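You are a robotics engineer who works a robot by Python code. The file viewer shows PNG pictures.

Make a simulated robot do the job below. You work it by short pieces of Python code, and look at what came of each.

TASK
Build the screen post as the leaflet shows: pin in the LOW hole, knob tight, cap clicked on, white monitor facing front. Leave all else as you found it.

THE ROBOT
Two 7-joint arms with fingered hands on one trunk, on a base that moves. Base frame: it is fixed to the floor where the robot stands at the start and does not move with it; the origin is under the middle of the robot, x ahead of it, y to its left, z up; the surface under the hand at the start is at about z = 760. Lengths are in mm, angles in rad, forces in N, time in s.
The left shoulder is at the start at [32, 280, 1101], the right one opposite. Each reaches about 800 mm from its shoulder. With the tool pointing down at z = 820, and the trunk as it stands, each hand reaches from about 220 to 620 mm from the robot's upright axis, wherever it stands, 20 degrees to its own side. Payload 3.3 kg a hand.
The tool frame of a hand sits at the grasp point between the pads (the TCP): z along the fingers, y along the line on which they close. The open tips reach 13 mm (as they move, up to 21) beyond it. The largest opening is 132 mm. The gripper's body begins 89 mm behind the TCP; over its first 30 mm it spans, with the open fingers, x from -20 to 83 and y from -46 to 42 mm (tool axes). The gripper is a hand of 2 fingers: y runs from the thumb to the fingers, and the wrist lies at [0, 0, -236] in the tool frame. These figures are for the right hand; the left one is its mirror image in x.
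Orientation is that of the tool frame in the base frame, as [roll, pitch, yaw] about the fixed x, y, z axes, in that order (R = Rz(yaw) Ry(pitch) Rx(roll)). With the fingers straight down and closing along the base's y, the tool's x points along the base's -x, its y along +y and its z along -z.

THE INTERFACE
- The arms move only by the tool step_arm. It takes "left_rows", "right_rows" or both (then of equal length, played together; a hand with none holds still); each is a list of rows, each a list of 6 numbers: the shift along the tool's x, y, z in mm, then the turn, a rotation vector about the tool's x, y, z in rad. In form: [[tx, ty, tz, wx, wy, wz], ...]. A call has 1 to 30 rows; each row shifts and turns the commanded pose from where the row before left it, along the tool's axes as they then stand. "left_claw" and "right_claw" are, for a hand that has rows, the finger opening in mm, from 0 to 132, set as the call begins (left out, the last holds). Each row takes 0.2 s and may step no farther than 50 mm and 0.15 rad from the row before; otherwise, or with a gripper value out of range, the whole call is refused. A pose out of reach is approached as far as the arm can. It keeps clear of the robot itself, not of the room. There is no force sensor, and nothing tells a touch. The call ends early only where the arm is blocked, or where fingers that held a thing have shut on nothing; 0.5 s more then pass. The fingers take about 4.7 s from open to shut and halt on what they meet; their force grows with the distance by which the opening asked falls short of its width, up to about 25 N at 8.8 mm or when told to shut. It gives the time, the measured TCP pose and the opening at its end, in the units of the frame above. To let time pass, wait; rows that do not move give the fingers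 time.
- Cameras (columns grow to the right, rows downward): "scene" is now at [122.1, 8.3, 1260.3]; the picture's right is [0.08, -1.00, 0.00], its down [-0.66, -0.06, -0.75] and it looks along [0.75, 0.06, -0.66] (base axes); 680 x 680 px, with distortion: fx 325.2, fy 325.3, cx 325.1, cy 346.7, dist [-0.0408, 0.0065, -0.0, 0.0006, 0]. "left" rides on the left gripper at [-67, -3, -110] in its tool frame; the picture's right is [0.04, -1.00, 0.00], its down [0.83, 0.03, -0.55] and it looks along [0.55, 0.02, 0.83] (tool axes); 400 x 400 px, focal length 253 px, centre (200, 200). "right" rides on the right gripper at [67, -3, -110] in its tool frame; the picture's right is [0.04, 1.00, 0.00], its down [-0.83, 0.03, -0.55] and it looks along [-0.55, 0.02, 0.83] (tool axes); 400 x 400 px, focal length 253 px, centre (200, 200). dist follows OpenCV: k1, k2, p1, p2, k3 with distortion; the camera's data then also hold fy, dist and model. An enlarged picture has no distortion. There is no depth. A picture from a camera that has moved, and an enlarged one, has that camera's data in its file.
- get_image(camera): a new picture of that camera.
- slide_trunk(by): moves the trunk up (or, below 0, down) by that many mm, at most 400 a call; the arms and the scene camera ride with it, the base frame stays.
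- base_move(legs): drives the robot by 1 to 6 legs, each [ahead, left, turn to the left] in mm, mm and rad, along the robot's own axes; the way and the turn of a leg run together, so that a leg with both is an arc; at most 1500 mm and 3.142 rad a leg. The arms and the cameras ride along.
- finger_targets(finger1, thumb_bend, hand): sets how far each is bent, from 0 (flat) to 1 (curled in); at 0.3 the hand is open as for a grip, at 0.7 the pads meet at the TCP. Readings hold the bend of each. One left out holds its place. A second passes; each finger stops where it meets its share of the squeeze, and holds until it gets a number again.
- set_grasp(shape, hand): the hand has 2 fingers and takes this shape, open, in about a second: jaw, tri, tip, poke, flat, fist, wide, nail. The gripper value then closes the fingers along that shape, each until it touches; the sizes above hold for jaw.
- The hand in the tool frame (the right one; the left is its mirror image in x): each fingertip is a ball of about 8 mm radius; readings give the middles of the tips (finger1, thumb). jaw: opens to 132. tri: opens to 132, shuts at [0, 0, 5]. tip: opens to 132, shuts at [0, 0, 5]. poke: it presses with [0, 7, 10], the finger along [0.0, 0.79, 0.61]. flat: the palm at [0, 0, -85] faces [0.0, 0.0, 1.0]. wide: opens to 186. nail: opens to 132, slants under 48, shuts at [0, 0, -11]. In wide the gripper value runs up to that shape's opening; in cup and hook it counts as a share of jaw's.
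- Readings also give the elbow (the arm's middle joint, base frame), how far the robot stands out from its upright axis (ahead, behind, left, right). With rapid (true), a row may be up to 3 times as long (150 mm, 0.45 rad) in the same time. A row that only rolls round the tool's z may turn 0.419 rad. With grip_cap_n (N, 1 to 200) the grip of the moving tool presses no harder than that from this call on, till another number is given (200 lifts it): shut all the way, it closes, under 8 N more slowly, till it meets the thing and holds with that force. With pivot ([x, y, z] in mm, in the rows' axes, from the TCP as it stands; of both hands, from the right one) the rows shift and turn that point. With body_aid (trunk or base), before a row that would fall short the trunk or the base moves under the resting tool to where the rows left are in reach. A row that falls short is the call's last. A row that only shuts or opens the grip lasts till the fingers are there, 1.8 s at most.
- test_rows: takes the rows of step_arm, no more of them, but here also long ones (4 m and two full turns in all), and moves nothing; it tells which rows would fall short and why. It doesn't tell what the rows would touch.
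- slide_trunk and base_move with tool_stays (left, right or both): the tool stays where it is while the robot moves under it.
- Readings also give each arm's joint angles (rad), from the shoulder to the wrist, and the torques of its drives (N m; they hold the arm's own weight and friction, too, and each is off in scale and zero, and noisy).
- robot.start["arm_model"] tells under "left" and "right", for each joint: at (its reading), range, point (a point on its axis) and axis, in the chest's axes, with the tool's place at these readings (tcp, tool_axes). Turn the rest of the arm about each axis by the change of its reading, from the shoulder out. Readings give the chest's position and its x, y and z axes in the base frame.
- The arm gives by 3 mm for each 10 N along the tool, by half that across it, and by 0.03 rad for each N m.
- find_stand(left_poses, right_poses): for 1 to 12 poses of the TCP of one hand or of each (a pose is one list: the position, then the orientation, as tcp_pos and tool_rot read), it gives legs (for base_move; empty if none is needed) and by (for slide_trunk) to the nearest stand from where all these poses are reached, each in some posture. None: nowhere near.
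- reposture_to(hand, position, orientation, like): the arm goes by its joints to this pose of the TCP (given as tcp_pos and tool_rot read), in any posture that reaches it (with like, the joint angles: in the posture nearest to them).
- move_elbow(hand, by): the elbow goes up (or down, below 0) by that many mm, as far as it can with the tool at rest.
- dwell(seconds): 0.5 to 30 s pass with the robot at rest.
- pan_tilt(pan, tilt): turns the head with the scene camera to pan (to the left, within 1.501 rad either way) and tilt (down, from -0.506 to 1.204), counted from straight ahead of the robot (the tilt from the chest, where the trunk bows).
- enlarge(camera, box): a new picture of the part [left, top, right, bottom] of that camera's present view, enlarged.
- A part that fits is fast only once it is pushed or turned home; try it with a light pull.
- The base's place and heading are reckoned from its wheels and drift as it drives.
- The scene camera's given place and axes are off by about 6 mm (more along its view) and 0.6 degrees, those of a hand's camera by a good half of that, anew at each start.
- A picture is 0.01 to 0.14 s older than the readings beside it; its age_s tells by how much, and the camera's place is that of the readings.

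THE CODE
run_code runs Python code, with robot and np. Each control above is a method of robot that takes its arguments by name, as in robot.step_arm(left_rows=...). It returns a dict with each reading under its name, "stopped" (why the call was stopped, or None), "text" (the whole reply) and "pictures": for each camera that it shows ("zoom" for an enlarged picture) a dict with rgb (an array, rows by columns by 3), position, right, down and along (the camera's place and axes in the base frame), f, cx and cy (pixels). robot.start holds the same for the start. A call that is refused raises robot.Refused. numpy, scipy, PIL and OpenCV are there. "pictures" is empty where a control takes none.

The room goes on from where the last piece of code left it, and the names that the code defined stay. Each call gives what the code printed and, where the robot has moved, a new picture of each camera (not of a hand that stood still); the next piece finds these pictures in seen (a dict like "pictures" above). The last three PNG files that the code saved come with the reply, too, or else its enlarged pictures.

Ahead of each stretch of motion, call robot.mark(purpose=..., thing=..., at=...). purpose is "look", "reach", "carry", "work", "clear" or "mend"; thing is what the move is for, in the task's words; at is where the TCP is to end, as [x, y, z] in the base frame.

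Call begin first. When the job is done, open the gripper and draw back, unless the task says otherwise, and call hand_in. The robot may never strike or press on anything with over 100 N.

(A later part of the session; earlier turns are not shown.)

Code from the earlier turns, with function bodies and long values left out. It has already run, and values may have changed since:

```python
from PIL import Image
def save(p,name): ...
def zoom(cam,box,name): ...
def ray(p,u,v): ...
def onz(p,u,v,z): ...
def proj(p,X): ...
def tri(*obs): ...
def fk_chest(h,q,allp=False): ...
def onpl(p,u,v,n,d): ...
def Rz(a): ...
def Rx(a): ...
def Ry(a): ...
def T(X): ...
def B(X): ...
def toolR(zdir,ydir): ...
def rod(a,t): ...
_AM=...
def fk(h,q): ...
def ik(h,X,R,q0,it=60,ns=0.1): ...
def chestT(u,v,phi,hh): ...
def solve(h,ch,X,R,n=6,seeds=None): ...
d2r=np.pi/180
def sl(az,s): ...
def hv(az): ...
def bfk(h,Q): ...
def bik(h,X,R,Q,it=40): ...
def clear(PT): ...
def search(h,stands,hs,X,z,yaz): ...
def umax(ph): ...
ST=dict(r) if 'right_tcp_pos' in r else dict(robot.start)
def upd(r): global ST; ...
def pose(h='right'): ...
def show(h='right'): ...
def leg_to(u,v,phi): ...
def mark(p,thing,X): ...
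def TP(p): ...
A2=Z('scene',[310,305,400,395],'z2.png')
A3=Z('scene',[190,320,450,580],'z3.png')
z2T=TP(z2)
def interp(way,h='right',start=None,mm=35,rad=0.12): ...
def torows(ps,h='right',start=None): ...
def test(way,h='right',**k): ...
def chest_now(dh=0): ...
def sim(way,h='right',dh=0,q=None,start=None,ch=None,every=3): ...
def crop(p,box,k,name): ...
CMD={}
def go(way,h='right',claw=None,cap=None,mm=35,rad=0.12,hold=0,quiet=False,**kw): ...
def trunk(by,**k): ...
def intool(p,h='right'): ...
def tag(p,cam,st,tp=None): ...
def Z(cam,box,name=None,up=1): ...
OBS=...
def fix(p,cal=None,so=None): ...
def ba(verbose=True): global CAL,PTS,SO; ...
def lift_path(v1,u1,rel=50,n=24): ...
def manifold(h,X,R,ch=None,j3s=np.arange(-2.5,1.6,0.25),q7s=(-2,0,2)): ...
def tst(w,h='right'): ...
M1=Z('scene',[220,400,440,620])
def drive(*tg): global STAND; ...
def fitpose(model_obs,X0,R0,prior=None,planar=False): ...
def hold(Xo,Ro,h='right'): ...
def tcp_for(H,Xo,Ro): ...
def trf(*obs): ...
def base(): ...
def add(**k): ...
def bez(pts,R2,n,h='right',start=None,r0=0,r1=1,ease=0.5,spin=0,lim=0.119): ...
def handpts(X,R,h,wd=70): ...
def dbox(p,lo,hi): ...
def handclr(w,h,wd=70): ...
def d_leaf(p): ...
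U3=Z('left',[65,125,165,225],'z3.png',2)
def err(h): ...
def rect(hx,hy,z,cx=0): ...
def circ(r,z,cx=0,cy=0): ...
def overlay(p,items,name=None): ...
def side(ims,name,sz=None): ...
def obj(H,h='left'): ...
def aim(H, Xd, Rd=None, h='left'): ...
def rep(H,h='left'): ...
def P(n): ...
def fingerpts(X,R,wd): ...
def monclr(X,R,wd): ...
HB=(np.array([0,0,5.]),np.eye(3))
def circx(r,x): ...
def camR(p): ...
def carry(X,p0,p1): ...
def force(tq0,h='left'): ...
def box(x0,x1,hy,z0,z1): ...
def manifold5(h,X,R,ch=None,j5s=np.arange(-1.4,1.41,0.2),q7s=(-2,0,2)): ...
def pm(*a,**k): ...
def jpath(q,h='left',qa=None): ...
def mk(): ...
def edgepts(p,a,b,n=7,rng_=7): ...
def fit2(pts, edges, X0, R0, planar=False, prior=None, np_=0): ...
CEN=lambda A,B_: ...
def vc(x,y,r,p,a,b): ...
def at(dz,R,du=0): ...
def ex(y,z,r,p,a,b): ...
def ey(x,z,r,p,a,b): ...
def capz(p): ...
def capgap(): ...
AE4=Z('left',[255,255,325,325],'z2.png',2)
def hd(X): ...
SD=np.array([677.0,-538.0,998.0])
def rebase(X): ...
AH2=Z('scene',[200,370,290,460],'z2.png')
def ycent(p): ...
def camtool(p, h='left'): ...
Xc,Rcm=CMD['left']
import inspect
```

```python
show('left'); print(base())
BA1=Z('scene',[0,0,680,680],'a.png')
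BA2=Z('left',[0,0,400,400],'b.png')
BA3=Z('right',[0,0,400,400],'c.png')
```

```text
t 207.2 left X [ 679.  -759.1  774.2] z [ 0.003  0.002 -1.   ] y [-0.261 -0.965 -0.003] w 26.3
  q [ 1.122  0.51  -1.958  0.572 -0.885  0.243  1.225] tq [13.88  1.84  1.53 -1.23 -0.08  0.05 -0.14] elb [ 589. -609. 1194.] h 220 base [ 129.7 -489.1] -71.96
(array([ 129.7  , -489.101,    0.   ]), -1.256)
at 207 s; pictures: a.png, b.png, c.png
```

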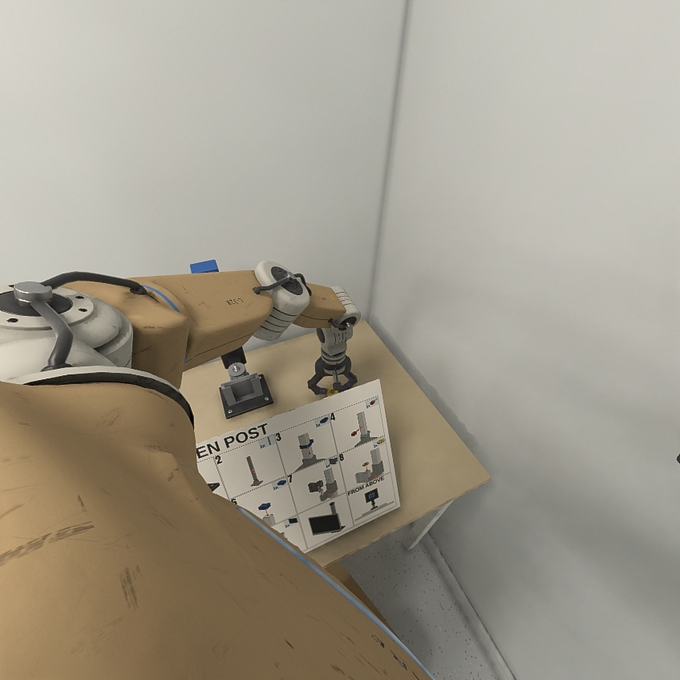

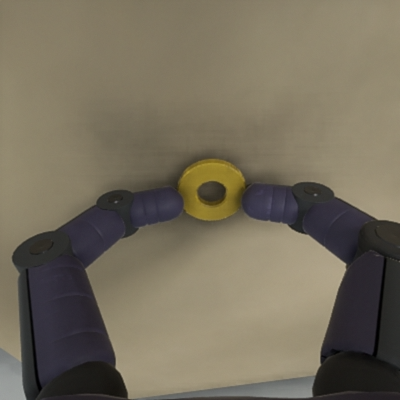

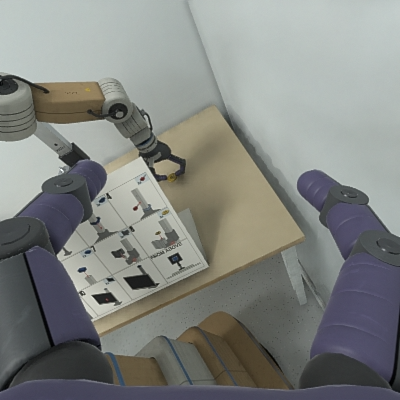

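```python
print({n:[(o[0]['stand'],o[0]['cam']) for o in v] for n,v in OBS.items() if n in('sFL','sFR','sBL','sBR','knob')})
old={n:PTS[n].copy() for n in PTS}
print({n:old[n].round(1) for n in ('sFL','sFR','sBL','sBR','knob','monBL','monBR','monTR','leafTL')})
for n,uv in dict(sFL=(273,552),sFR=(529,457),sBL=(231,384),sBR=(473,298)).items():
    print(n,(onz(fix(AH2),*uv,old[n][2])-old[n]).round(1))
print(onz(fix(AH2),332,292,998),AH2['cam'],AH2['stand'],SD)
Image.fromarray(np.asarray(AH2['rgb']).astype(np.uint8)).save('a.png')
W1=Z('left',[150,130,280,260],'b.png')
print(_AM['left']['lo'],_AM['left']['hi'])
```

```text
{'sFL': [(2, 'scene'), (2, 'right'), (2, 'scene'), (0, 'scene'), (2, 'right'), (2, 'right'), (3, 'scene'), (3, 'right'), (2, 'scene'), (3, 'left'), (3, 'scene'), (3, 'left'), (3, 'right')], 'sFR': [(2, 'scene'), (2, 'right'), (2, 'right'), (2, 'right'), (3, 'scene'), (3, 'right'), (2, 'scene'), (3, 'left'), (3, 'scene'), (3, 'left'), (3, 'right')], 'sBR': [(2, 'scene'), (2, 'right'), (3, 'scene'), (3, 'right'), (2, 'scene'), (3, 'scene'), (3, 'left'), (3, 'right')], 'sBL': [(2, 'scene'), (2, 'scene'), (0, 'scene'), (2, 'right'), (2, 'right'), (3, 'scene'), (2, 'scene'), (3, 'left'), (3, 'scene')], 'knob': [(2, 'scene'), (2, 'left')]}
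{'sFL': array([ 734.1, -488. ,  773. ]), 'sFR': array([ 733.4, -588.2,  773. ]), 'sBL': array([ 814.6, -488.5,  772.7]), 'sBR': array([ 813.2, -588.5,  773. ]), 'knob': array([ 469.3, -303.8,  783.8]), 'monBL': array([788.3, 117.4, 801.5]), 'monBR': array([ 783.5, -301.3,  802.7]), 'monTR': array([ 526.7, -299.3,  801.9]), 'leafTL': array([ 509.6, -355.7, 1026.5])}
sFL [0.2 5.3 0. ]
sFR [0.6 4.4 0. ]
sBL [-0.4  5.2  0. ]
sBR [1.1 4.8 0. ]
[ 675.454 -534.243  998.   ] scene 4 [ 677. -538.  998.]
[-1.152 -0.401 -2.566  0.035 -1.466 -2.007 -3.002] [2.967 2.566 2.566 2.513 1.466 2.007 3.002]
at 207 s; pictures: a.png, b.png
```

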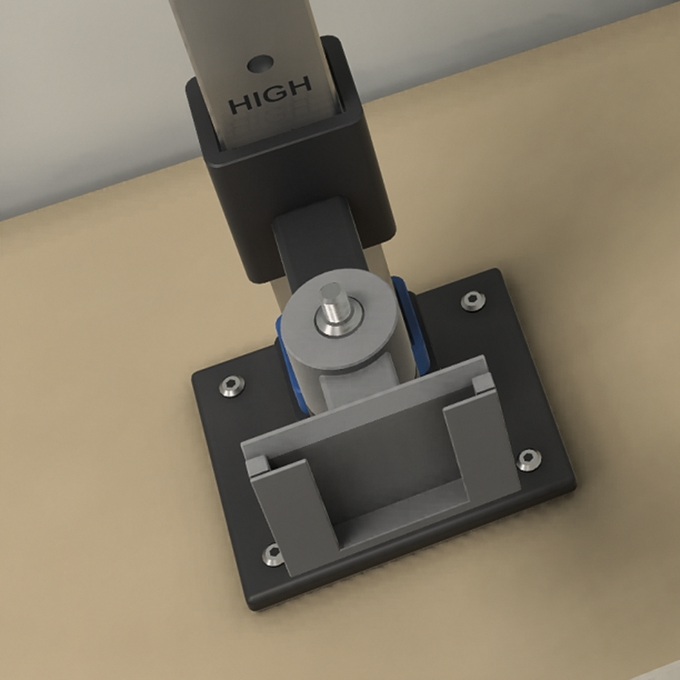

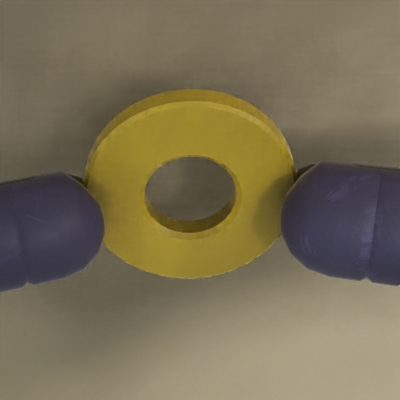

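```python
X0,R0=pose('left')
SD4=np.array([676.5,-533.5,998])
for yaz in (-90,-105):
  for dh in (150,):
    Rt=toolR([0,0,-1],hv(yaz))
    st=(X0+[0,0,dh],R0)
    w=bez([X0+[0,0,270],SD4+[0,-70,45],SD4+[0,0,18]],Rt,9,'left',start=st)
    print(yaz,dh);sim(w,'left',dh=dh,start=st,every=2)
```

```text
-90 150
0 [ 679. -757.  948.] [ 1.14  0.58 -1.79  0.67 -1.    0.12  1.17] e0.0 elb [ 604. -600. 1358.] clr 147
2 [ 678. -724. 1001.] [ 1.19  0.86 -1.63  1.14 -1.15 -0.09  1.34] e0.0 elb [ 655. -545. 1391.] clr 178
4 [ 677. -652. 1029.] [ 1.19  1.15 -1.62  1.57 -1.17 -0.15  1.53] e0.0 elb [ 685. -471. 1416.] clr 197
6 [ 677. -577. 1027.] [ 1.05  1.38 -1.57  1.8  -1.08 -0.21  1.57] e0.0 elb [ 691. -402. 1430.] clr 196
8 [ 676. -534. 1016.] [ 0.85  1.49 -1.49  1.86 -0.96 -0.23  1.56] e0.0 elb [ 688. -371. 1438.] clr 188
-105 150
0 [ 679. -757.  948.] [ 1.15  0.58 -1.8   0.67 -1.    0.12  1.15] e0.0 elb [ 604. -600. 1358.] clr 147
2 [ 678. -724. 1001.] [ 1.2   0.86 -1.64  1.15 -1.15 -0.08  1.27] e0.0 elb [ 655. -545. 1392.] clr 178
4 [ 677. -652. 1029.] [ 1.2   1.15 -1.64  1.57 -1.17 -0.15  1.39] e0.0 elb [ 685. -471. 1417.] clr 197
6 [ 677. -577. 1027.] [ 1.06  1.38 -1.58  1.8  -1.08 -0.2   1.36] e0.0 elb [ 691. -403. 1430.] clr 196
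8 [ 676. -534. 1016.] [ 0.86  1.49 -1.5   1.86 -0.96 -0.23  1.3 ] e0.0 elb [ 688. -371. 1438.] clr 188
at 207 s; pictures: none, as the robot has not moved
```

```python
Rt=toolR([0,0,-1],hv(-98))
mark('carry','yellow washer',SD4+[0,0,-17])
r=trunk(150);show('left');print(r['stopped'])
X1,R1=pose('left')
Xg=SD4+[0,0,14]-Rt@np.array([-1.7,-1,0])
w=bez([X1+[0,0,125],Xg+[0,-70,32],Xg],Rt,12,'left')
handclr(w,'left',30)
if tst(w,'left'): go(w,'left')
```

```text
t 209.6 left X [ 679.7 -760.7  922.6] z [ 0.001  0.003 -1.   ] y [-0.261 -0.965 -0.003] w 26.2
  q [ 1.056  0.414 -1.752  0.293 -0.993  0.208  0.979] tq [14.06  2.89  1.1  -0.61 -0.07 -0.08 -0.09] elb [ 565. -621. 1331.] h 370 base [ 129.7 -489.1] -71.85
None
{'leaf': (81, 0), 'post': (30, 11), 'mon': (261, 11), 'table': (166, 0)}
every row is in reach
t 213.1 left X [ 678.8 -533.8 1014. ] z [-0.007 -0.005 -1.   ] y [-0.137 -0.991  0.006] w 26.2
  q [ 0.787  1.491 -1.438  1.859 -0.948 -0.223  1.407] tq [ 3.99  7.41  3.68  1.23  0.11  0.01 -0.1 ] elb [ 687. -366. 1436.] h 371 base [ 129.7 -489. ] -71.85
  err [0.7 1.  2. ] [-0.27  0.38  0.15]
at 213 s; pictures: scene, right, left
```

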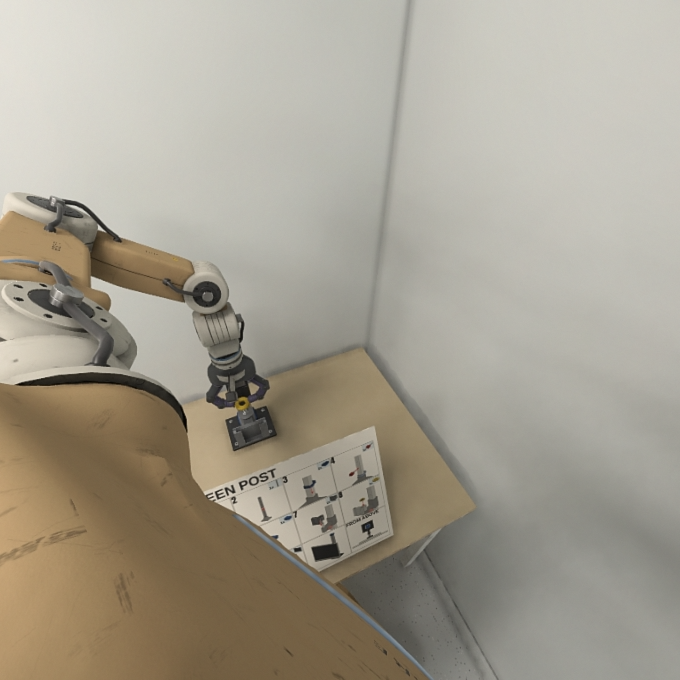

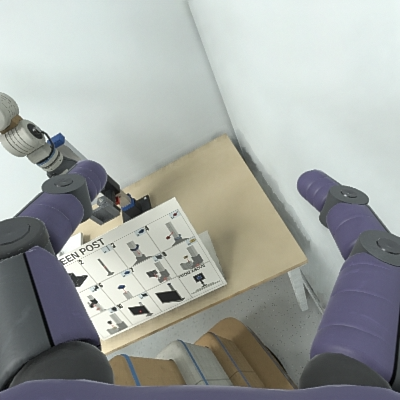

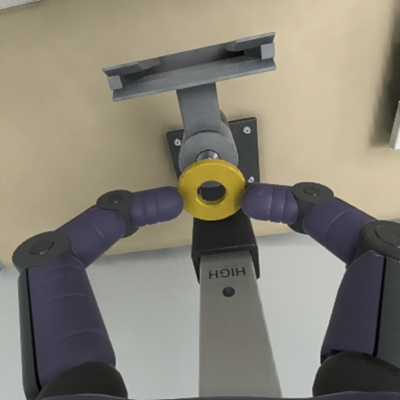

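```python
W2=Z('left',[150,110,280,240],'a.png',2)
W3=Z('scene',[205,375,285,455],'b.png')
```

```text
at 213 s; pictures: a.png, b.png
```

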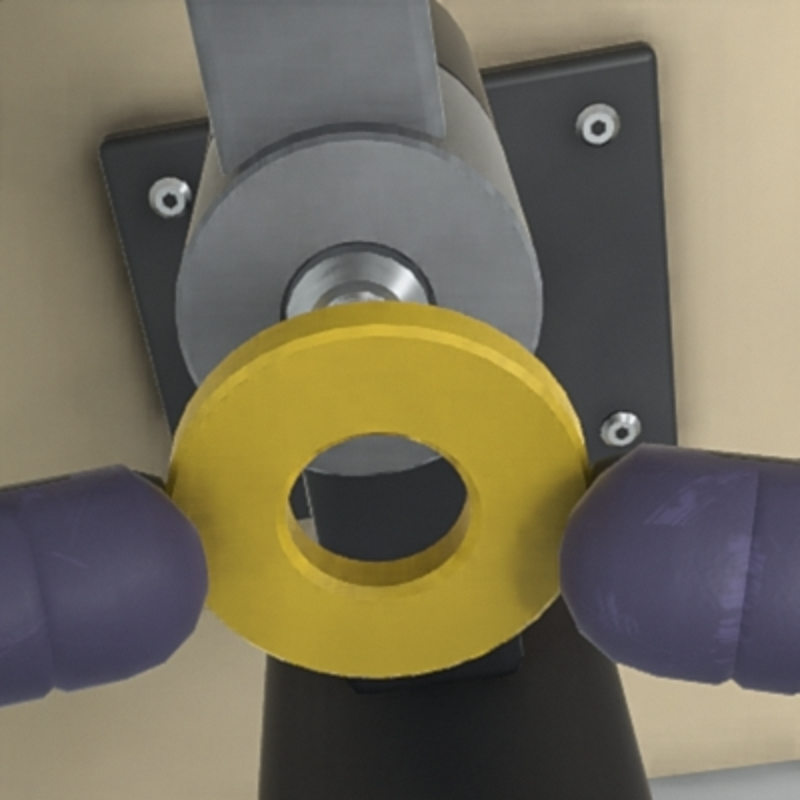

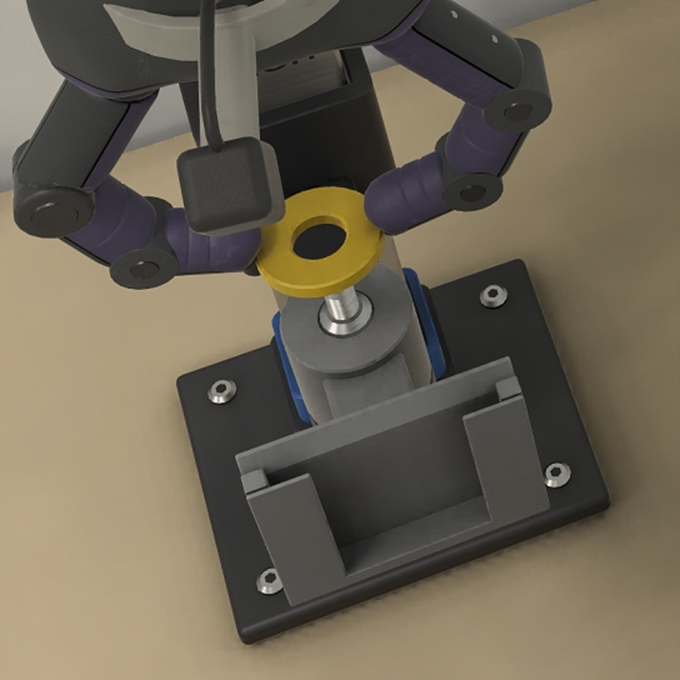

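```python
print(np.asarray(W2['rgb']).shape,W2['f'])
s=np.asarray(W2['rgb']).shape[0]/800
print('washer',trf((W2,380*s,509*s),(W3,320,237)))
print('hub',trf((W2,359*s,311*s),(W3,346,313)))
for z in (1018,1020,1022): print(z,onz(fix(W2),380*s,509*s,z).round(1),onz(fix(W3),320,237,z).round(1))
print(onz(fix(W2),359*s,311*s,982).round(1),onz(fix(W3),346,313,982).round(1))
print('hub dia',np.linalg.norm(onz(fix(W2),177*s,310*s,982)-onz(fix(W2),541*s,300*s,982)), np.linalg.norm(onz(fix(W3),281,325,982)-onz(fix(W3),412,300,982)))
print('washer dia',np.linalg.norm(onz(fix(W2),169*s,505*s,1020)-onz(fix(W2),588*s,495*s,1020)))
for n,uv,uv2 in (('sFL',(170,200),(271,582)),('sFR',(598,127),(557,474)),('sBR',(621,431),(493,296))):
    print(n,(onz(fix(W2),uv[0]*s,uv[1]*s,773)-PTS[n]).round(1),(onz(fix(W3),*uv2,773)-PTS[n]).round(1))
```

```text
(800, 800, 3) 1555.0
washer (array([ 680.479, -534.117, 1014.821]), [0.5, 0.5])
hub (array([ 677.171, -534.567,  982.587]), [0.6, 0.6])
1018 [ 678.9 -534.4 1018. ] [ 677.7 -533.7 1018. ]
1020 [ 677.6 -534.3 1020. ] [ 676.2 -533.7 1020. ]
1022 [ 676.4 -534.1 1022. ] [ 674.7 -533.8 1022. ]
[ 677.6 -535.1  982. ] [ 677.4 -534.   982. ]
hub dia 36.02825270456698 35.65685719225682
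washer dia 32.827003671177856
sFL [  0.7 -97.    0. ] [-1.6  4.9  0. ]
sFR [  1.6 103.4  -0. ] [-0.4  4.6 -0. ]
sBR [  1.6 103.4   0. ] [-0.3  5.4  0. ]
at 213 s; pictures: none, as the robot has not moved
```

```python
Xc,Rc_=CMD['left']
go([(Xc+[-0.7,-0.5,-14],Rc_,5)],'left')
W4=Z('left',[150,120,280,250],'a.png',2)
W5=Z('scene',[205,375,285,455],'b.png')
```

```text
t 214.3 left X [ 677.1 -533.9 1000.1] z [-0.007 -0.005 -1.   ] y [-0.137 -0.991  0.006] w 26.2
  q [ 0.759  1.461 -1.454  1.826 -0.906 -0.234  1.393] tq [ 4.05  7.63  3.24  0.4   0.1   0.04 -0.14] elb [ 689. -372. 1432.] h 371 base [ 129.7 -489.1] -71.96
  err [-0.3  1.3  2.1] [-0.27  0.38  0.15]
at 214 s; pictures: scene, left, a.png, b.png
```

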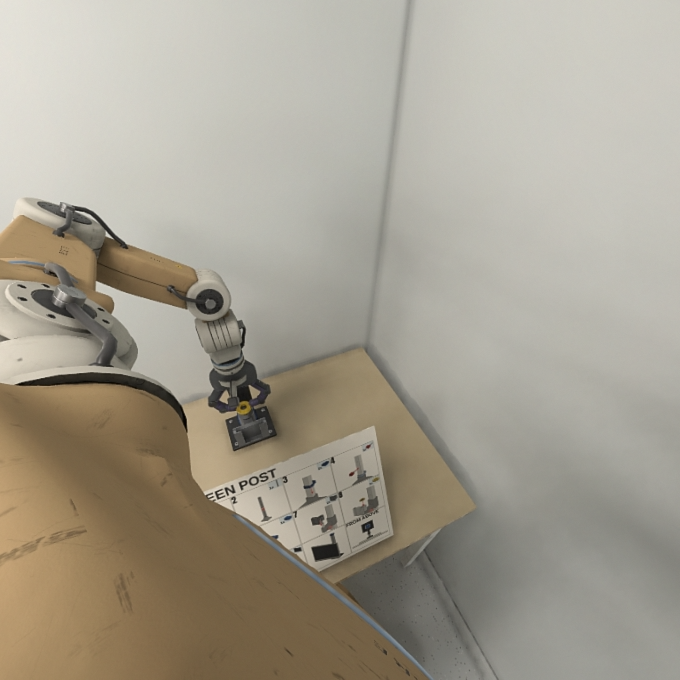

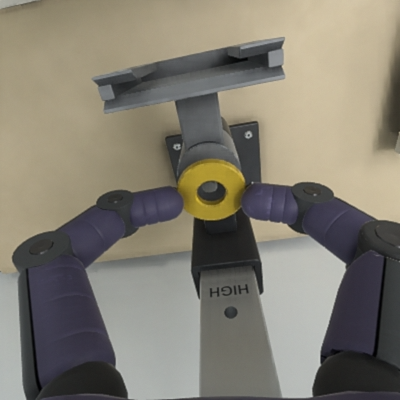

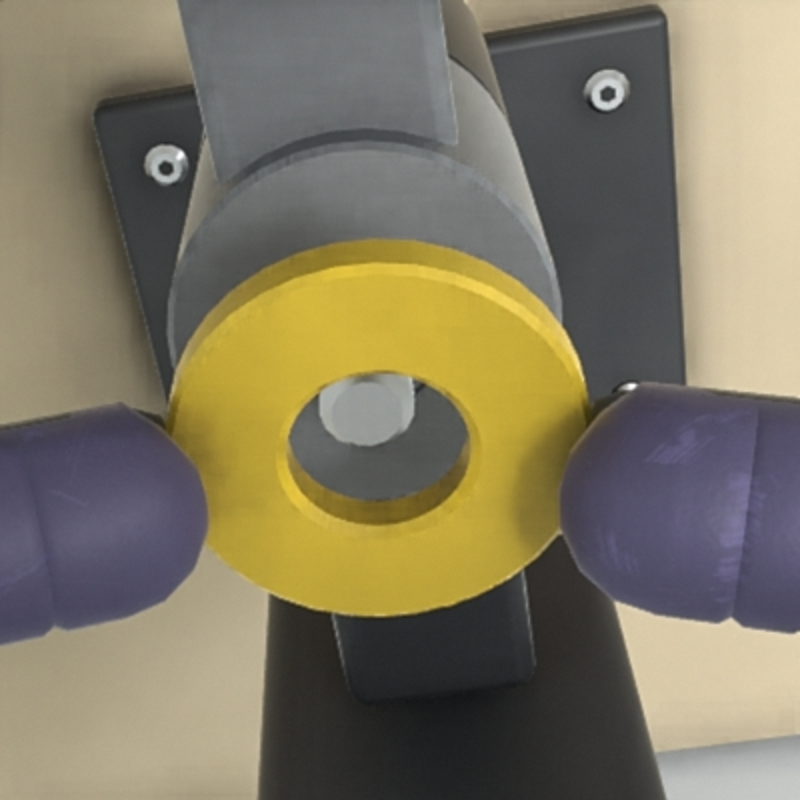

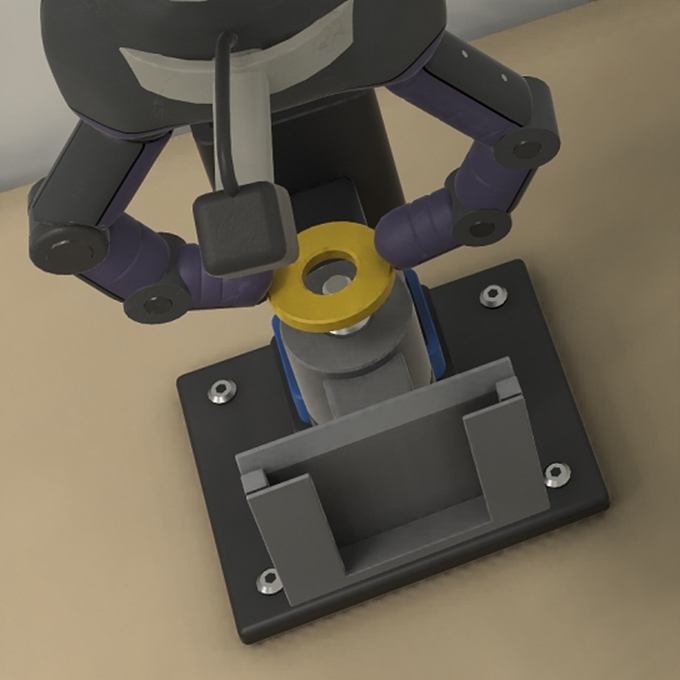

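```python
wa=trf((W4,380,447),(W5,330,271))[0];sd=trf((W4,367,411),(W5,335,285))[0];print(wa,sd)
Xc,Rc_=CMD['left']
d=np.clip(sd-wa,-1.5,1.5)*0.8
go([(Xc+[d[0],d[1],-4],Rc_,4),(Xc+[d[0],d[1],-17.5],Rc_,4)],'left')
W6=Z('left',[150,120,280,250],'a.png',2)
W7=Z('scene',[205,375,285,455],'b.png')
```

```text
[ 668.541 -533.709 1014.788] [ 669.694 -534.23  1007.008]
t 215.8 left X [ 677.7 -535.5  982.4] z [-0.007 -0.005 -1.   ] y [-0.137 -0.991  0.006] w 26.2
  q [ 0.73   1.422 -1.47   1.77  -0.857 -0.237  1.367] tq [ 4.58  8.28  3.55  1.41  0.09 -0.1  -0.04] elb [ 691. -378. 1418.] h 371 base [ 129.7 -489.1] -71.96
  err [-0.5  0.2  1.9] [-0.27  0.38  0.15]
at 216 s; pictures: scene, left, a.png, b.png
```

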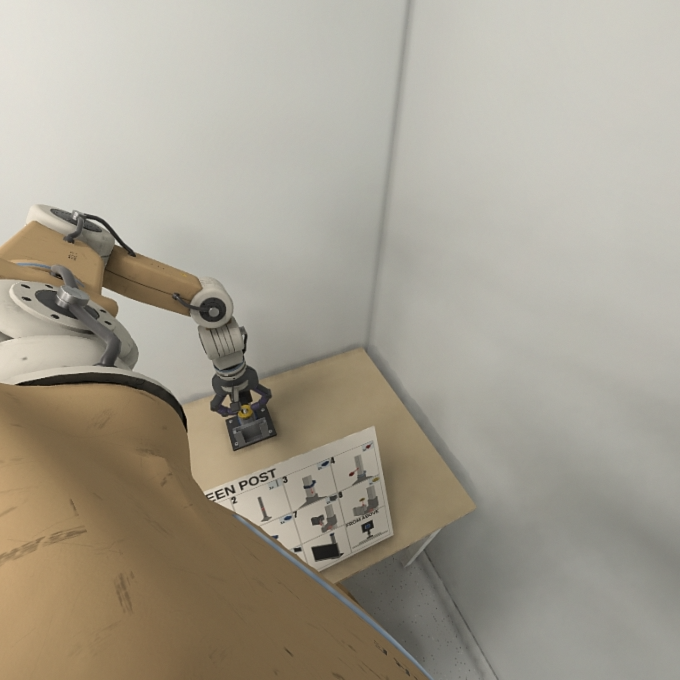

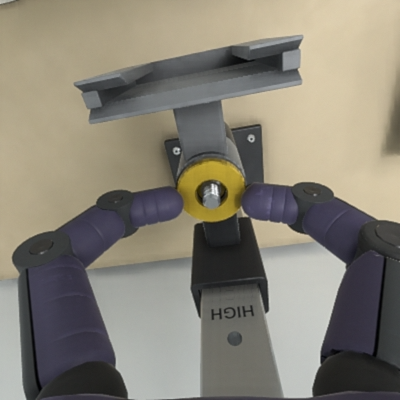

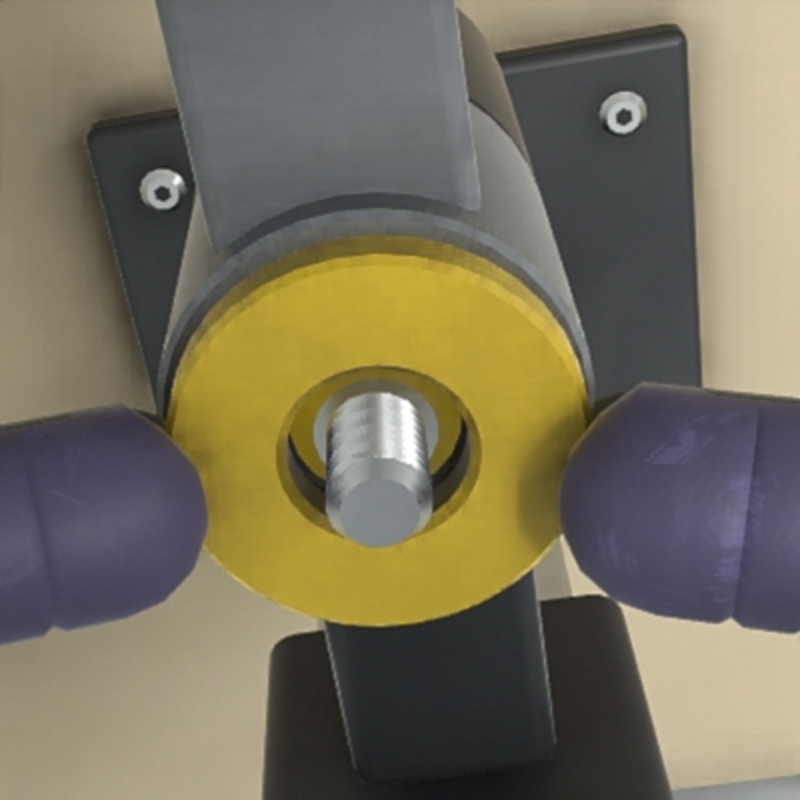

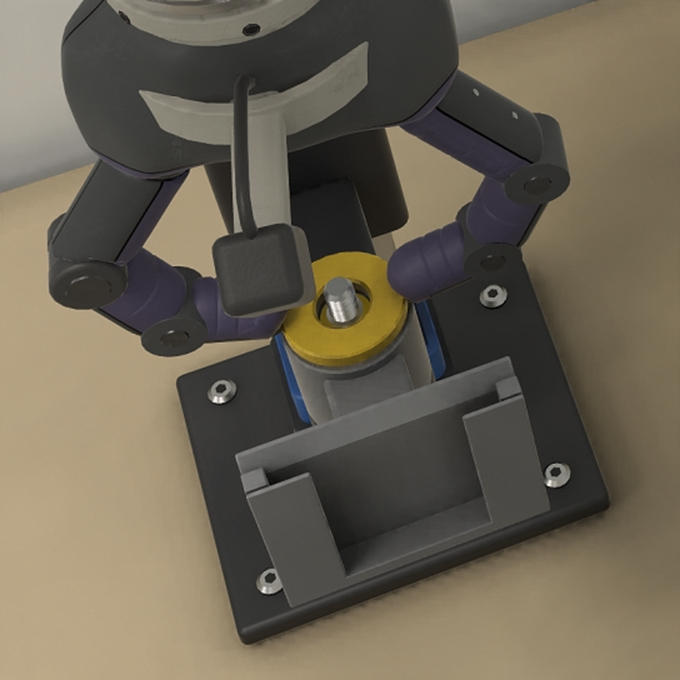

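```python
Xc,Rc_=CMD['left']
mark('clear','yellow washer',Xc+[-10,0,85])
go([(Xc+[0,0,0.01],Rc_)],'left',claw=52,quiet=True)
show('left')
if ST['left_opening' if 'left_opening' in ST else [k for k in ST if k.startswith('left') and ('open' in k or 'claw' in k or 'grip' in k)][0]]>40:
    go(bez([Xc+[0,0,40],Xc+[-10,0,85]],Rc_,4,'left'),'left',claw=70,cap=200)
W8=Z('scene',[205,375,285,455],'b.png')
```

```text
err [-0.4  0.   2. ] [-0.27  0.38  0.15]
t 217.0 left X [ 677.8 -535.6  982.5] z [-0.007 -0.005 -1.   ] y [-0.137 -0.991  0.006] w 51.6
  q [ 0.728  1.421 -1.47   1.766 -0.855 -0.236  1.365] tq [ 5.11  8.04  3.63  1.43  0.03 -0.04 -0.07] elb [ 688. -381. 1418.] h 371 base [ 129.7 -489.1] -71.96
t 218.2 left X [ 666.5 -533.4 1067.4] z [ 0.001 -0.001 -1.   ] y [-0.136 -0.991  0.001] w 70.1
  q [ 0.857  1.581 -1.328  2.044 -1.14  -0.204  1.536] tq [ 4.47  6.17  4.39  0.92 -0.01  0.05 -0.08] elb [ 687. -351. 1462.] h 371 base [ 129.7 -489.1] -71.96
  err [-1.7  2.2  1.9] [-0.04 -0.05  0.21]
at 218 s; pictures: scene, left, b.png
```

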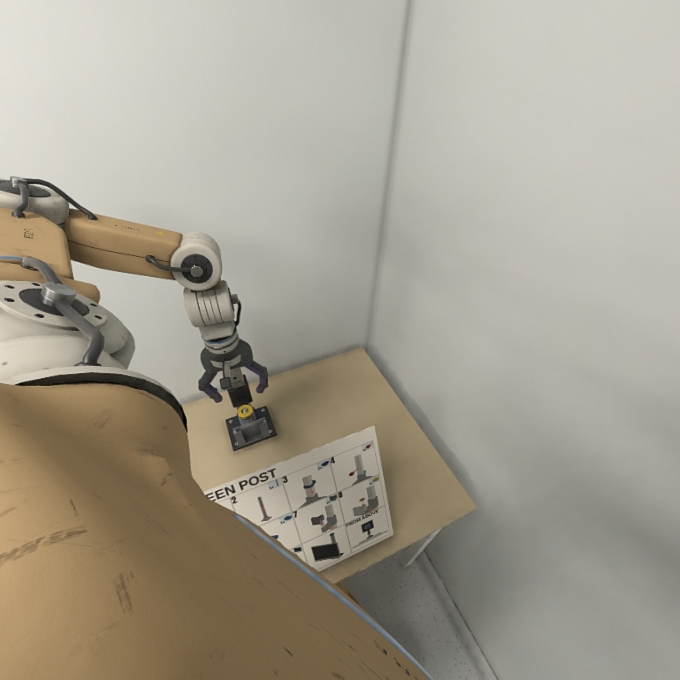

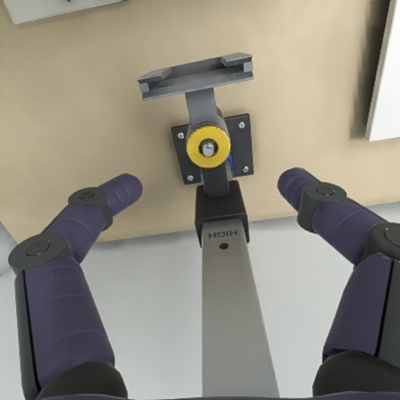

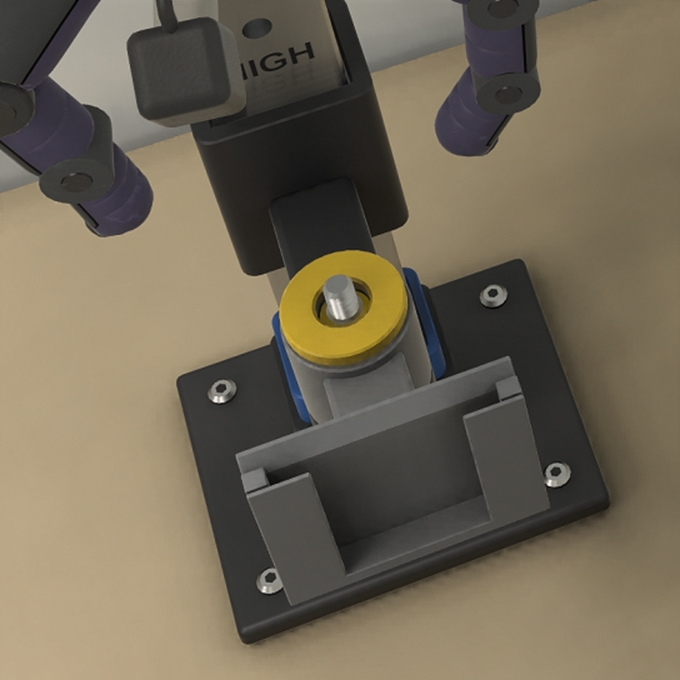

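```python
I=lambda p:Image.fromarray(np.asarray(p['rgb']).astype(np.uint8))
side([I(AE4),I(U3)],'a.png',680)
side([I(M1),I(A3)],'b.png',680)
side([I(A2),I(z2T)],'c.png',680)
for p in (AE4,U3,M1,A3,A2,z2T): print(p.get('cam'),p.get('stand'),p['position'].round(),np.asarray(p['rgb']).shape)
```

```text
left 3 [454. -27. 973.] (800, 800, 3)
left 3 [ 295. -174.  894.] (800, 800, 3)
scene 1 [ 219. -114. 1568.] (680, 680, 3)
scene 1 [ 226.  -98. 1267.] (680, 680, 3)
scene 1 [ 226.  -98. 1267.] (680, 680, 3)
scene 0 [ 121.  -19. 1260.] (680, 680, 3)
at 218 s; pictures: a.png, b.png, c.png
```

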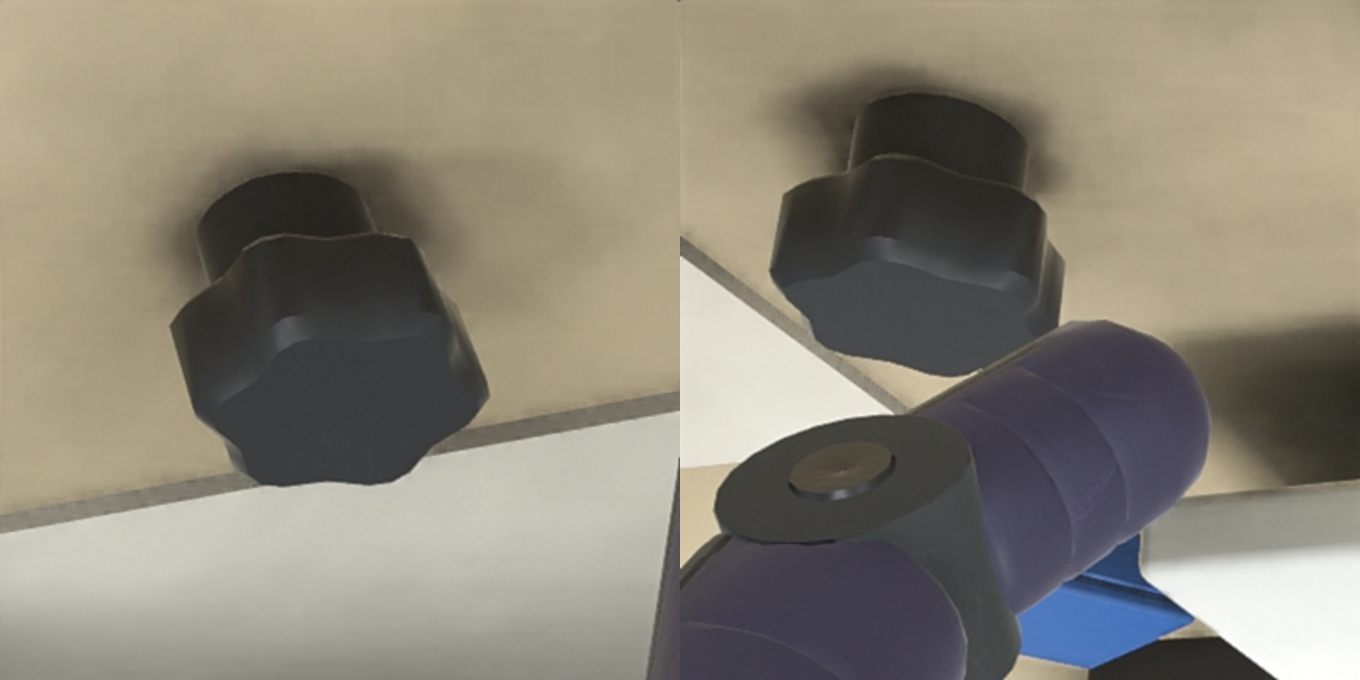

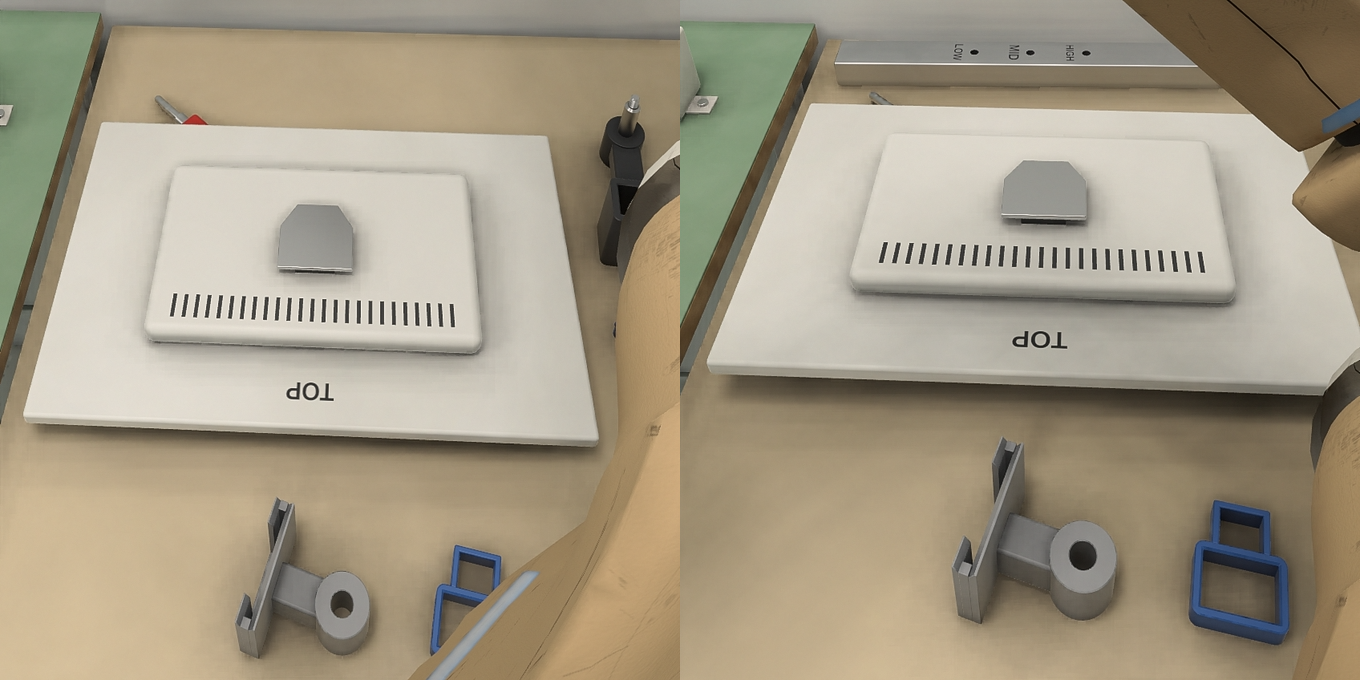

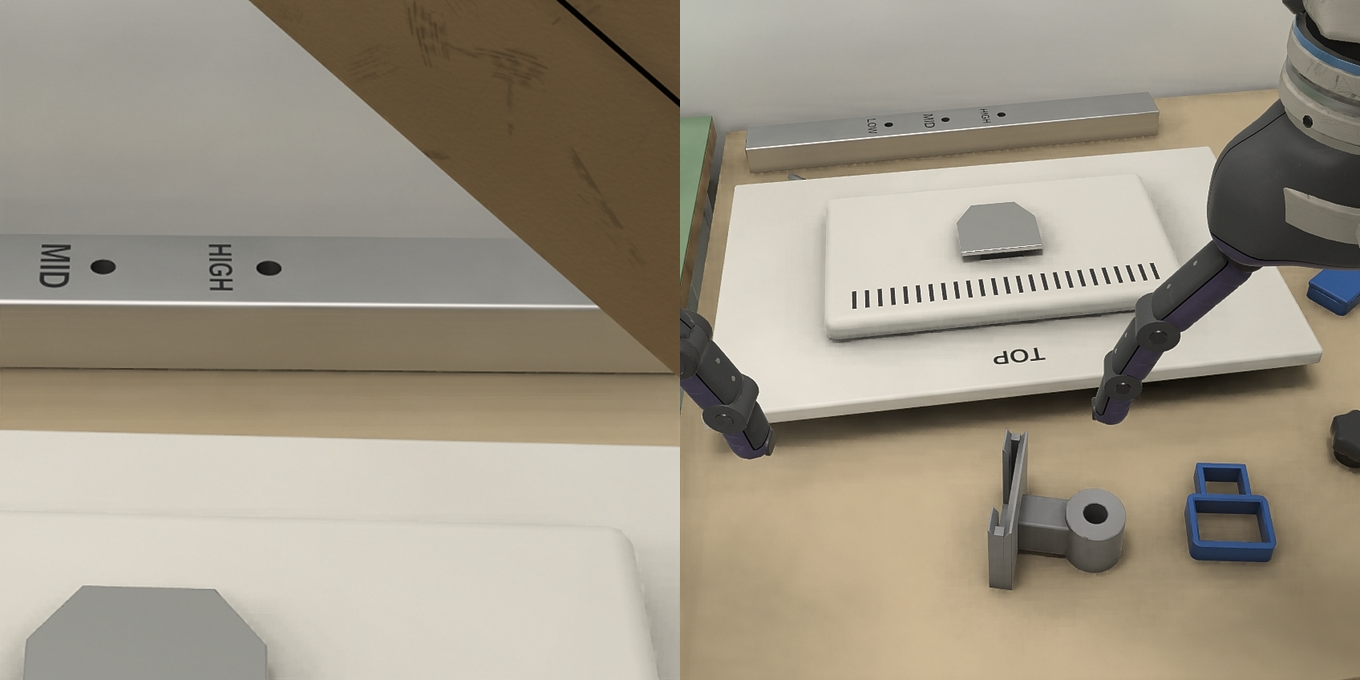

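```python
s=800/680
L=np.array([onz(fix(AE4),u*s,v*s,784) for u,v in [(296,339),(428,337),(477,403),(400,477),(268,480),(216,412)]])
c=L.mean(0);print(c.round(1),[ (round(np.degrees(np.arctan2(*(p-c)[[1,0]]))),round(np.linalg.norm(p-c),1)) for p in L])
MS=(119,-390,-47.5*d2r)
Xn,Rn=pose('left');b0,ph0=base()
dR=Rz(MS[2]-ph0);Xs=np.array([MS[0],MS[1],0])+dR@(Xn-b0);Rs=dR@Rn;print(Xs,Rs[:,1])
q0=np.array(ST['left_joint angles'])
for hh in (370,300):
  ch=chestT(*MS,hh)
  for yaz in (-120,-150,-180):
    Rk=toolR(sl(yaz+90 if yaz==-180 else -90,8),hv(yaz))
    print(hh,yaz)
    for q,p in manifold('left',np.array([469,-303,782.]),Rk,ch=ch)[::2]: print('  ',q.round(2),p[3].round(),int(clear(p[None])[0]))
```

```text
[ 468.2 -310.1  784. ] [(105, np.float64(16.1)), (45, np.float64(15.5)), (-14, np.float64(15.7)), (-74, np.float64(16.6)), (-135, np.float64(16.0)), (163, np.float64(16.0))]
[ 625.98  -208.035 1067.4  ] [ 0.287 -0.958  0.001]
370 -120
   [ 0.81  0.57 -2.5   1.35  0.05 -0.44  1.02] [ 559. -243. 1269.] 28
   [ 0.58  0.72 -2.    1.35 -0.09 -0.45  0.68] [ 547. -186. 1260.] 28
   [ 0.3   0.76 -1.5   1.34 -0.21 -0.48  0.37] [ 519. -143. 1248.] 28
   [ 0.02  0.7  -1.    1.33 -0.32 -0.54  0.06] [ 478. -114. 1233.] 28
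   [-0.2   0.53 -0.5   1.33 -0.4  -0.63 -0.33] [ 419. -101. 1215.] 28
   [-0.32  0.23  0.    1.32 -0.42 -0.77 -0.85] [ 343. -122. 1197.] 28
   [-0.27 -0.15  0.5   1.34 -0.26 -0.92 -1.57] [ 278. -194. 1188.] 28
370 -150
   [ 0.81  0.57 -2.5   1.35  0.05 -0.44  0.5 ] [ 559. -243. 1269.] 28
   [ 0.58  0.72 -2.    1.35 -0.09 -0.45  0.15] [ 547. -186. 1260.] 28
   [ 0.3   0.76 -1.5   1.34 -0.21 -0.48 -0.15] [ 519. -143. 1248.] 28
   [ 0.02  0.7  -1.    1.33 -0.32 -0.54 -0.46] [ 478. -114. 1233.] 28
   [-0.2   0.53 -0.5   1.33 -0.4  -0.63 -0.85] [ 419. -101. 1215.] 28
   [-0.32  0.23  0.    1.32 -0.42 -0.77 -1.37] [ 343. -122. 1197.] 28
   [-0.27 -0.15  0.5   1.34 -0.27 -0.92 -2.1 ] [ 278. -194. 1188.] 28
370 -180
   [ 0.81  0.57 -2.5   1.35  0.05 -0.44 -0.02] [ 559. -243. 1269.] 28
   [ 0.58  0.72 -2.    1.35 -0.09 -0.45 -0.37] [ 547. -186. 1260.] 28
   [ 0.3   0.76 -1.5   1.34 -0.21 -0.48 -0.67] [ 519. -143. 1248.] 28
   [ 0.02  0.71 -1.    1.33 -0.32 -0.54 -0.98] [ 478. -114. 1233.] 28
   [-0.2   0.53 -0.5   1.33 -0.4  -0.63 -1.37] [ 419. -101. 1215.] 28
   [-0.32  0.23  0.    1.32 -0.42 -0.77 -1.89] [ 343. -122. 1197.] 28
   [-0.27 -0.15  0.5   1.34 -0.27 -0.92 -2.62] [ 278. -194. 1188.] 28
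300 -120
   [ 0.99  0.75 -2.5   1.73 -0.02 -0.6   0.95] [ 597. -221. 1249.] 28
   [ 0.7   0.92 -2.    1.73 -0.19 -0.62  0.69] [ 579. -159. 1235.] 28
   [ 0.36  0.96 -1.5   1.72 -0.32 -0.65  0.49] [ 550. -117. 1219.] 28
   [ 0.02  0.9  -1.    1.72 -0.44 -0.7   0.27] [ 510.  -85. 1201.] 28
   [-0.27  0.72 -0.5   1.71 -0.58 -0.78 -0.01] [ 448.  -65. 1177.] 28
   [-0.43  0.36  0.    1.69 -0.69 -0.93 -0.47] [ 353.  -80. 1146.] 28
   [-0.39 -0.17  0.5   1.71 -0.53 -1.15 -1.3 ] [ 252. -172. 1129.] 28
300 -150
   [ 0.99  0.75 -2.5   1.73 -0.02 -0.6   0.42] [ 597. -221. 1249.] 28
   [ 0.7   0.92 -2.    1.73 -0.19 -0.62  0.17] [ 579. -159. 1235.] 28
   [ 0.36  0.96 -1.5   1.72 -0.32 -0.65 -0.04] [ 550. -117. 1219.] 28
   [ 0.02  0.9  -1.    1.72 -0.44 -0.7  -0.25] [ 510.  -85. 1201.] 28
   [-0.27  0.72 -0.5   1.71 -0.58 -0.78 -0.53] [ 448.  -65. 1177.] 28
   [-0.43  0.36  0.    1.69 -0.69 -0.93 -0.99] [ 353.  -80. 1146.] 28
   [-0.39 -0.17  0.5   1.71 -0.53 -1.15 -1.82] [ 252. -172. 1129.] 28
300 -180
   [ 0.99  0.75 -2.5   1.73 -0.02 -0.6  -0.09] [ 597. -221. 1249.] 28
   [ 0.7   0.92 -2.    1.73 -0.19 -0.62 -0.35] [ 579. -159. 1235.] 28
   [ 0.36  0.96 -1.5   1.72 -0.32 -0.65 -0.55] [ 550. -117. 1219.] 28
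   [ 0.02  0.9  -1.    1.72 -0.44 -0.7  -0.77] [ 510.  -85. 1201.] 28
   [-0.27  0.72 -0.5   1.71 -0.58 -0.78 -1.05] [ 448.  -65. 1177.] 28
   [-0.43  0.36  0.    1.69 -0.69 -0.93 -1.51] [ 353.  -80. 1146.] 28
   [-0.39 -0.17  0.5   1.71 -0.53 -1.15 -2.34] [ 252. -172. 1129.] 28
at 218 s; pictures: none, as the robot has not moved
```

```python
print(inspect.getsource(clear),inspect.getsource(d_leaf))
print(trf((AE4,347*s,408*s),(U3,(912-680)*s,315*s)))
ch=chestT(*MS,370)
for q,p in manifold('left',np.array([677,-538,1015.]),toolR([0,0,-1],hv(-90)),ch=ch): print('  ',q.round(2),p[3].round(),int(clear(p[None])[0]))
print(HB)
Rk=toolR(sl(-75,8),hv(-165));Xk=np.array([469,-303,787.])
w=bez([Xs+[-60,-20,-60],Xk-Rk[:,2]*120,Xk],Rk,10,'left',start=(Xs,Rs),r1=0.7)
q=sim(w,'left',q=q0,start=(Xs,Rs),ch=ch,every=2)
```

```text
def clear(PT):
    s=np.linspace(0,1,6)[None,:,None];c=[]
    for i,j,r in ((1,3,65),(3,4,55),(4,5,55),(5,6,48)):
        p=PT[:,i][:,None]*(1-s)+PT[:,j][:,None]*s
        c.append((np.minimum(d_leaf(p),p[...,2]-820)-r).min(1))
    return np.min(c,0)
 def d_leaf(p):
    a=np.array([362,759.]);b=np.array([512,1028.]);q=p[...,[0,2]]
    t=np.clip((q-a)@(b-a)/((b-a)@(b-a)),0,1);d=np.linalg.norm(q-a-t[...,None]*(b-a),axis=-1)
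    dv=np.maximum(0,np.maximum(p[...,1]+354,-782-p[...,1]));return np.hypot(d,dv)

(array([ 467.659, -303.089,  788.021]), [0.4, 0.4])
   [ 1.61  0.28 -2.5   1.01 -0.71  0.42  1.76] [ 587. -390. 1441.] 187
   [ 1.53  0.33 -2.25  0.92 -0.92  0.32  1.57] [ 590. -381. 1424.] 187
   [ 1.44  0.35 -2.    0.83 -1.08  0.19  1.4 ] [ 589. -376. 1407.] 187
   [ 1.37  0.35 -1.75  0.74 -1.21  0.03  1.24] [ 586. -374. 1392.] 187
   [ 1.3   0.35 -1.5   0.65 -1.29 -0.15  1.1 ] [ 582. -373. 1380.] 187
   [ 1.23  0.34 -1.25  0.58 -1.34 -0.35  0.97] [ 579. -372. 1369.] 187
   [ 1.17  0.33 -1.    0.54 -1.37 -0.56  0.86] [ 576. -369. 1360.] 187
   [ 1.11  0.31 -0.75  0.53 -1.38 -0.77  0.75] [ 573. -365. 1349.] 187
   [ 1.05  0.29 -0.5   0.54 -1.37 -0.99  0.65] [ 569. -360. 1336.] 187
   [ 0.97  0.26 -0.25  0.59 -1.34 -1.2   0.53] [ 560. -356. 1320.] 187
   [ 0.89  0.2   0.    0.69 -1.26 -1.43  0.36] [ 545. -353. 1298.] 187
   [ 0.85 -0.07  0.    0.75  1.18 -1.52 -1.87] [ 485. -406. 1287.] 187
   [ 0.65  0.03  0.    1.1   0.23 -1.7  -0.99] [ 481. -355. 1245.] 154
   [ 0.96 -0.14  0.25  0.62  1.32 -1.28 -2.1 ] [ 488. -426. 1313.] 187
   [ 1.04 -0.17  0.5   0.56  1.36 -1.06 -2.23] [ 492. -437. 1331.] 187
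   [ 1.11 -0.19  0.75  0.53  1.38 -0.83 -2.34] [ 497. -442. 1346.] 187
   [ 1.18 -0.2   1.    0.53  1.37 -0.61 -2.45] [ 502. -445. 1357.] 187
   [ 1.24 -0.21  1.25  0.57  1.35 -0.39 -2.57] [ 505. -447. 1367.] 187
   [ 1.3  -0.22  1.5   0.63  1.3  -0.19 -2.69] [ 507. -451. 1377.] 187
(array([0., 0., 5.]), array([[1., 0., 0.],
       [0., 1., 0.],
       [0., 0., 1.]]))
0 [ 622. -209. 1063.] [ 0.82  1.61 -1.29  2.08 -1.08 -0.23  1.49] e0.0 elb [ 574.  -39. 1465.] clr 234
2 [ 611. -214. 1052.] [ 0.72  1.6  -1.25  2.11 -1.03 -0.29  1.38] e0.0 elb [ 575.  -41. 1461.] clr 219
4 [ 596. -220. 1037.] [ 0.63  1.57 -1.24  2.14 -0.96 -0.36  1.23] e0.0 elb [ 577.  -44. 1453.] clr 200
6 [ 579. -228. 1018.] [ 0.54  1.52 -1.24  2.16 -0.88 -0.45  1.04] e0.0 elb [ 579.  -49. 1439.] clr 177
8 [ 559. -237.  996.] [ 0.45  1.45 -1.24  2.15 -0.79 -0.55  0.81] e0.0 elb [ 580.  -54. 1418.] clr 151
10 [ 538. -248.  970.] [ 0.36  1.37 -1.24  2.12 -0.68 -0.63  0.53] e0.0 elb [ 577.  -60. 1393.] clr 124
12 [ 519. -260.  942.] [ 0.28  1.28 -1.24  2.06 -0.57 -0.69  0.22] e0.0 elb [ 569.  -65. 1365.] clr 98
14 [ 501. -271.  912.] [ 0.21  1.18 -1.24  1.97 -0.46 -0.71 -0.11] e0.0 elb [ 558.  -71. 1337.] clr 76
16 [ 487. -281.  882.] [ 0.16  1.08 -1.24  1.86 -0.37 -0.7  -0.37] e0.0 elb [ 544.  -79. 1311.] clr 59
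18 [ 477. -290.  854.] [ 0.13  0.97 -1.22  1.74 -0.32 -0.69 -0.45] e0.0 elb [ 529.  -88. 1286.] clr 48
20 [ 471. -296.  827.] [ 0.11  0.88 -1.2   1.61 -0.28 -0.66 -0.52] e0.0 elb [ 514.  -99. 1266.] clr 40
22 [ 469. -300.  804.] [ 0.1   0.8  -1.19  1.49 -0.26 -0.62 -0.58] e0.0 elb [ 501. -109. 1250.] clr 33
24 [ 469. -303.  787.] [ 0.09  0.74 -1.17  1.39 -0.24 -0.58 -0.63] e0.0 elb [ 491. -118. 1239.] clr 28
at 218 s; pictures: none, as the robot has not moved
```

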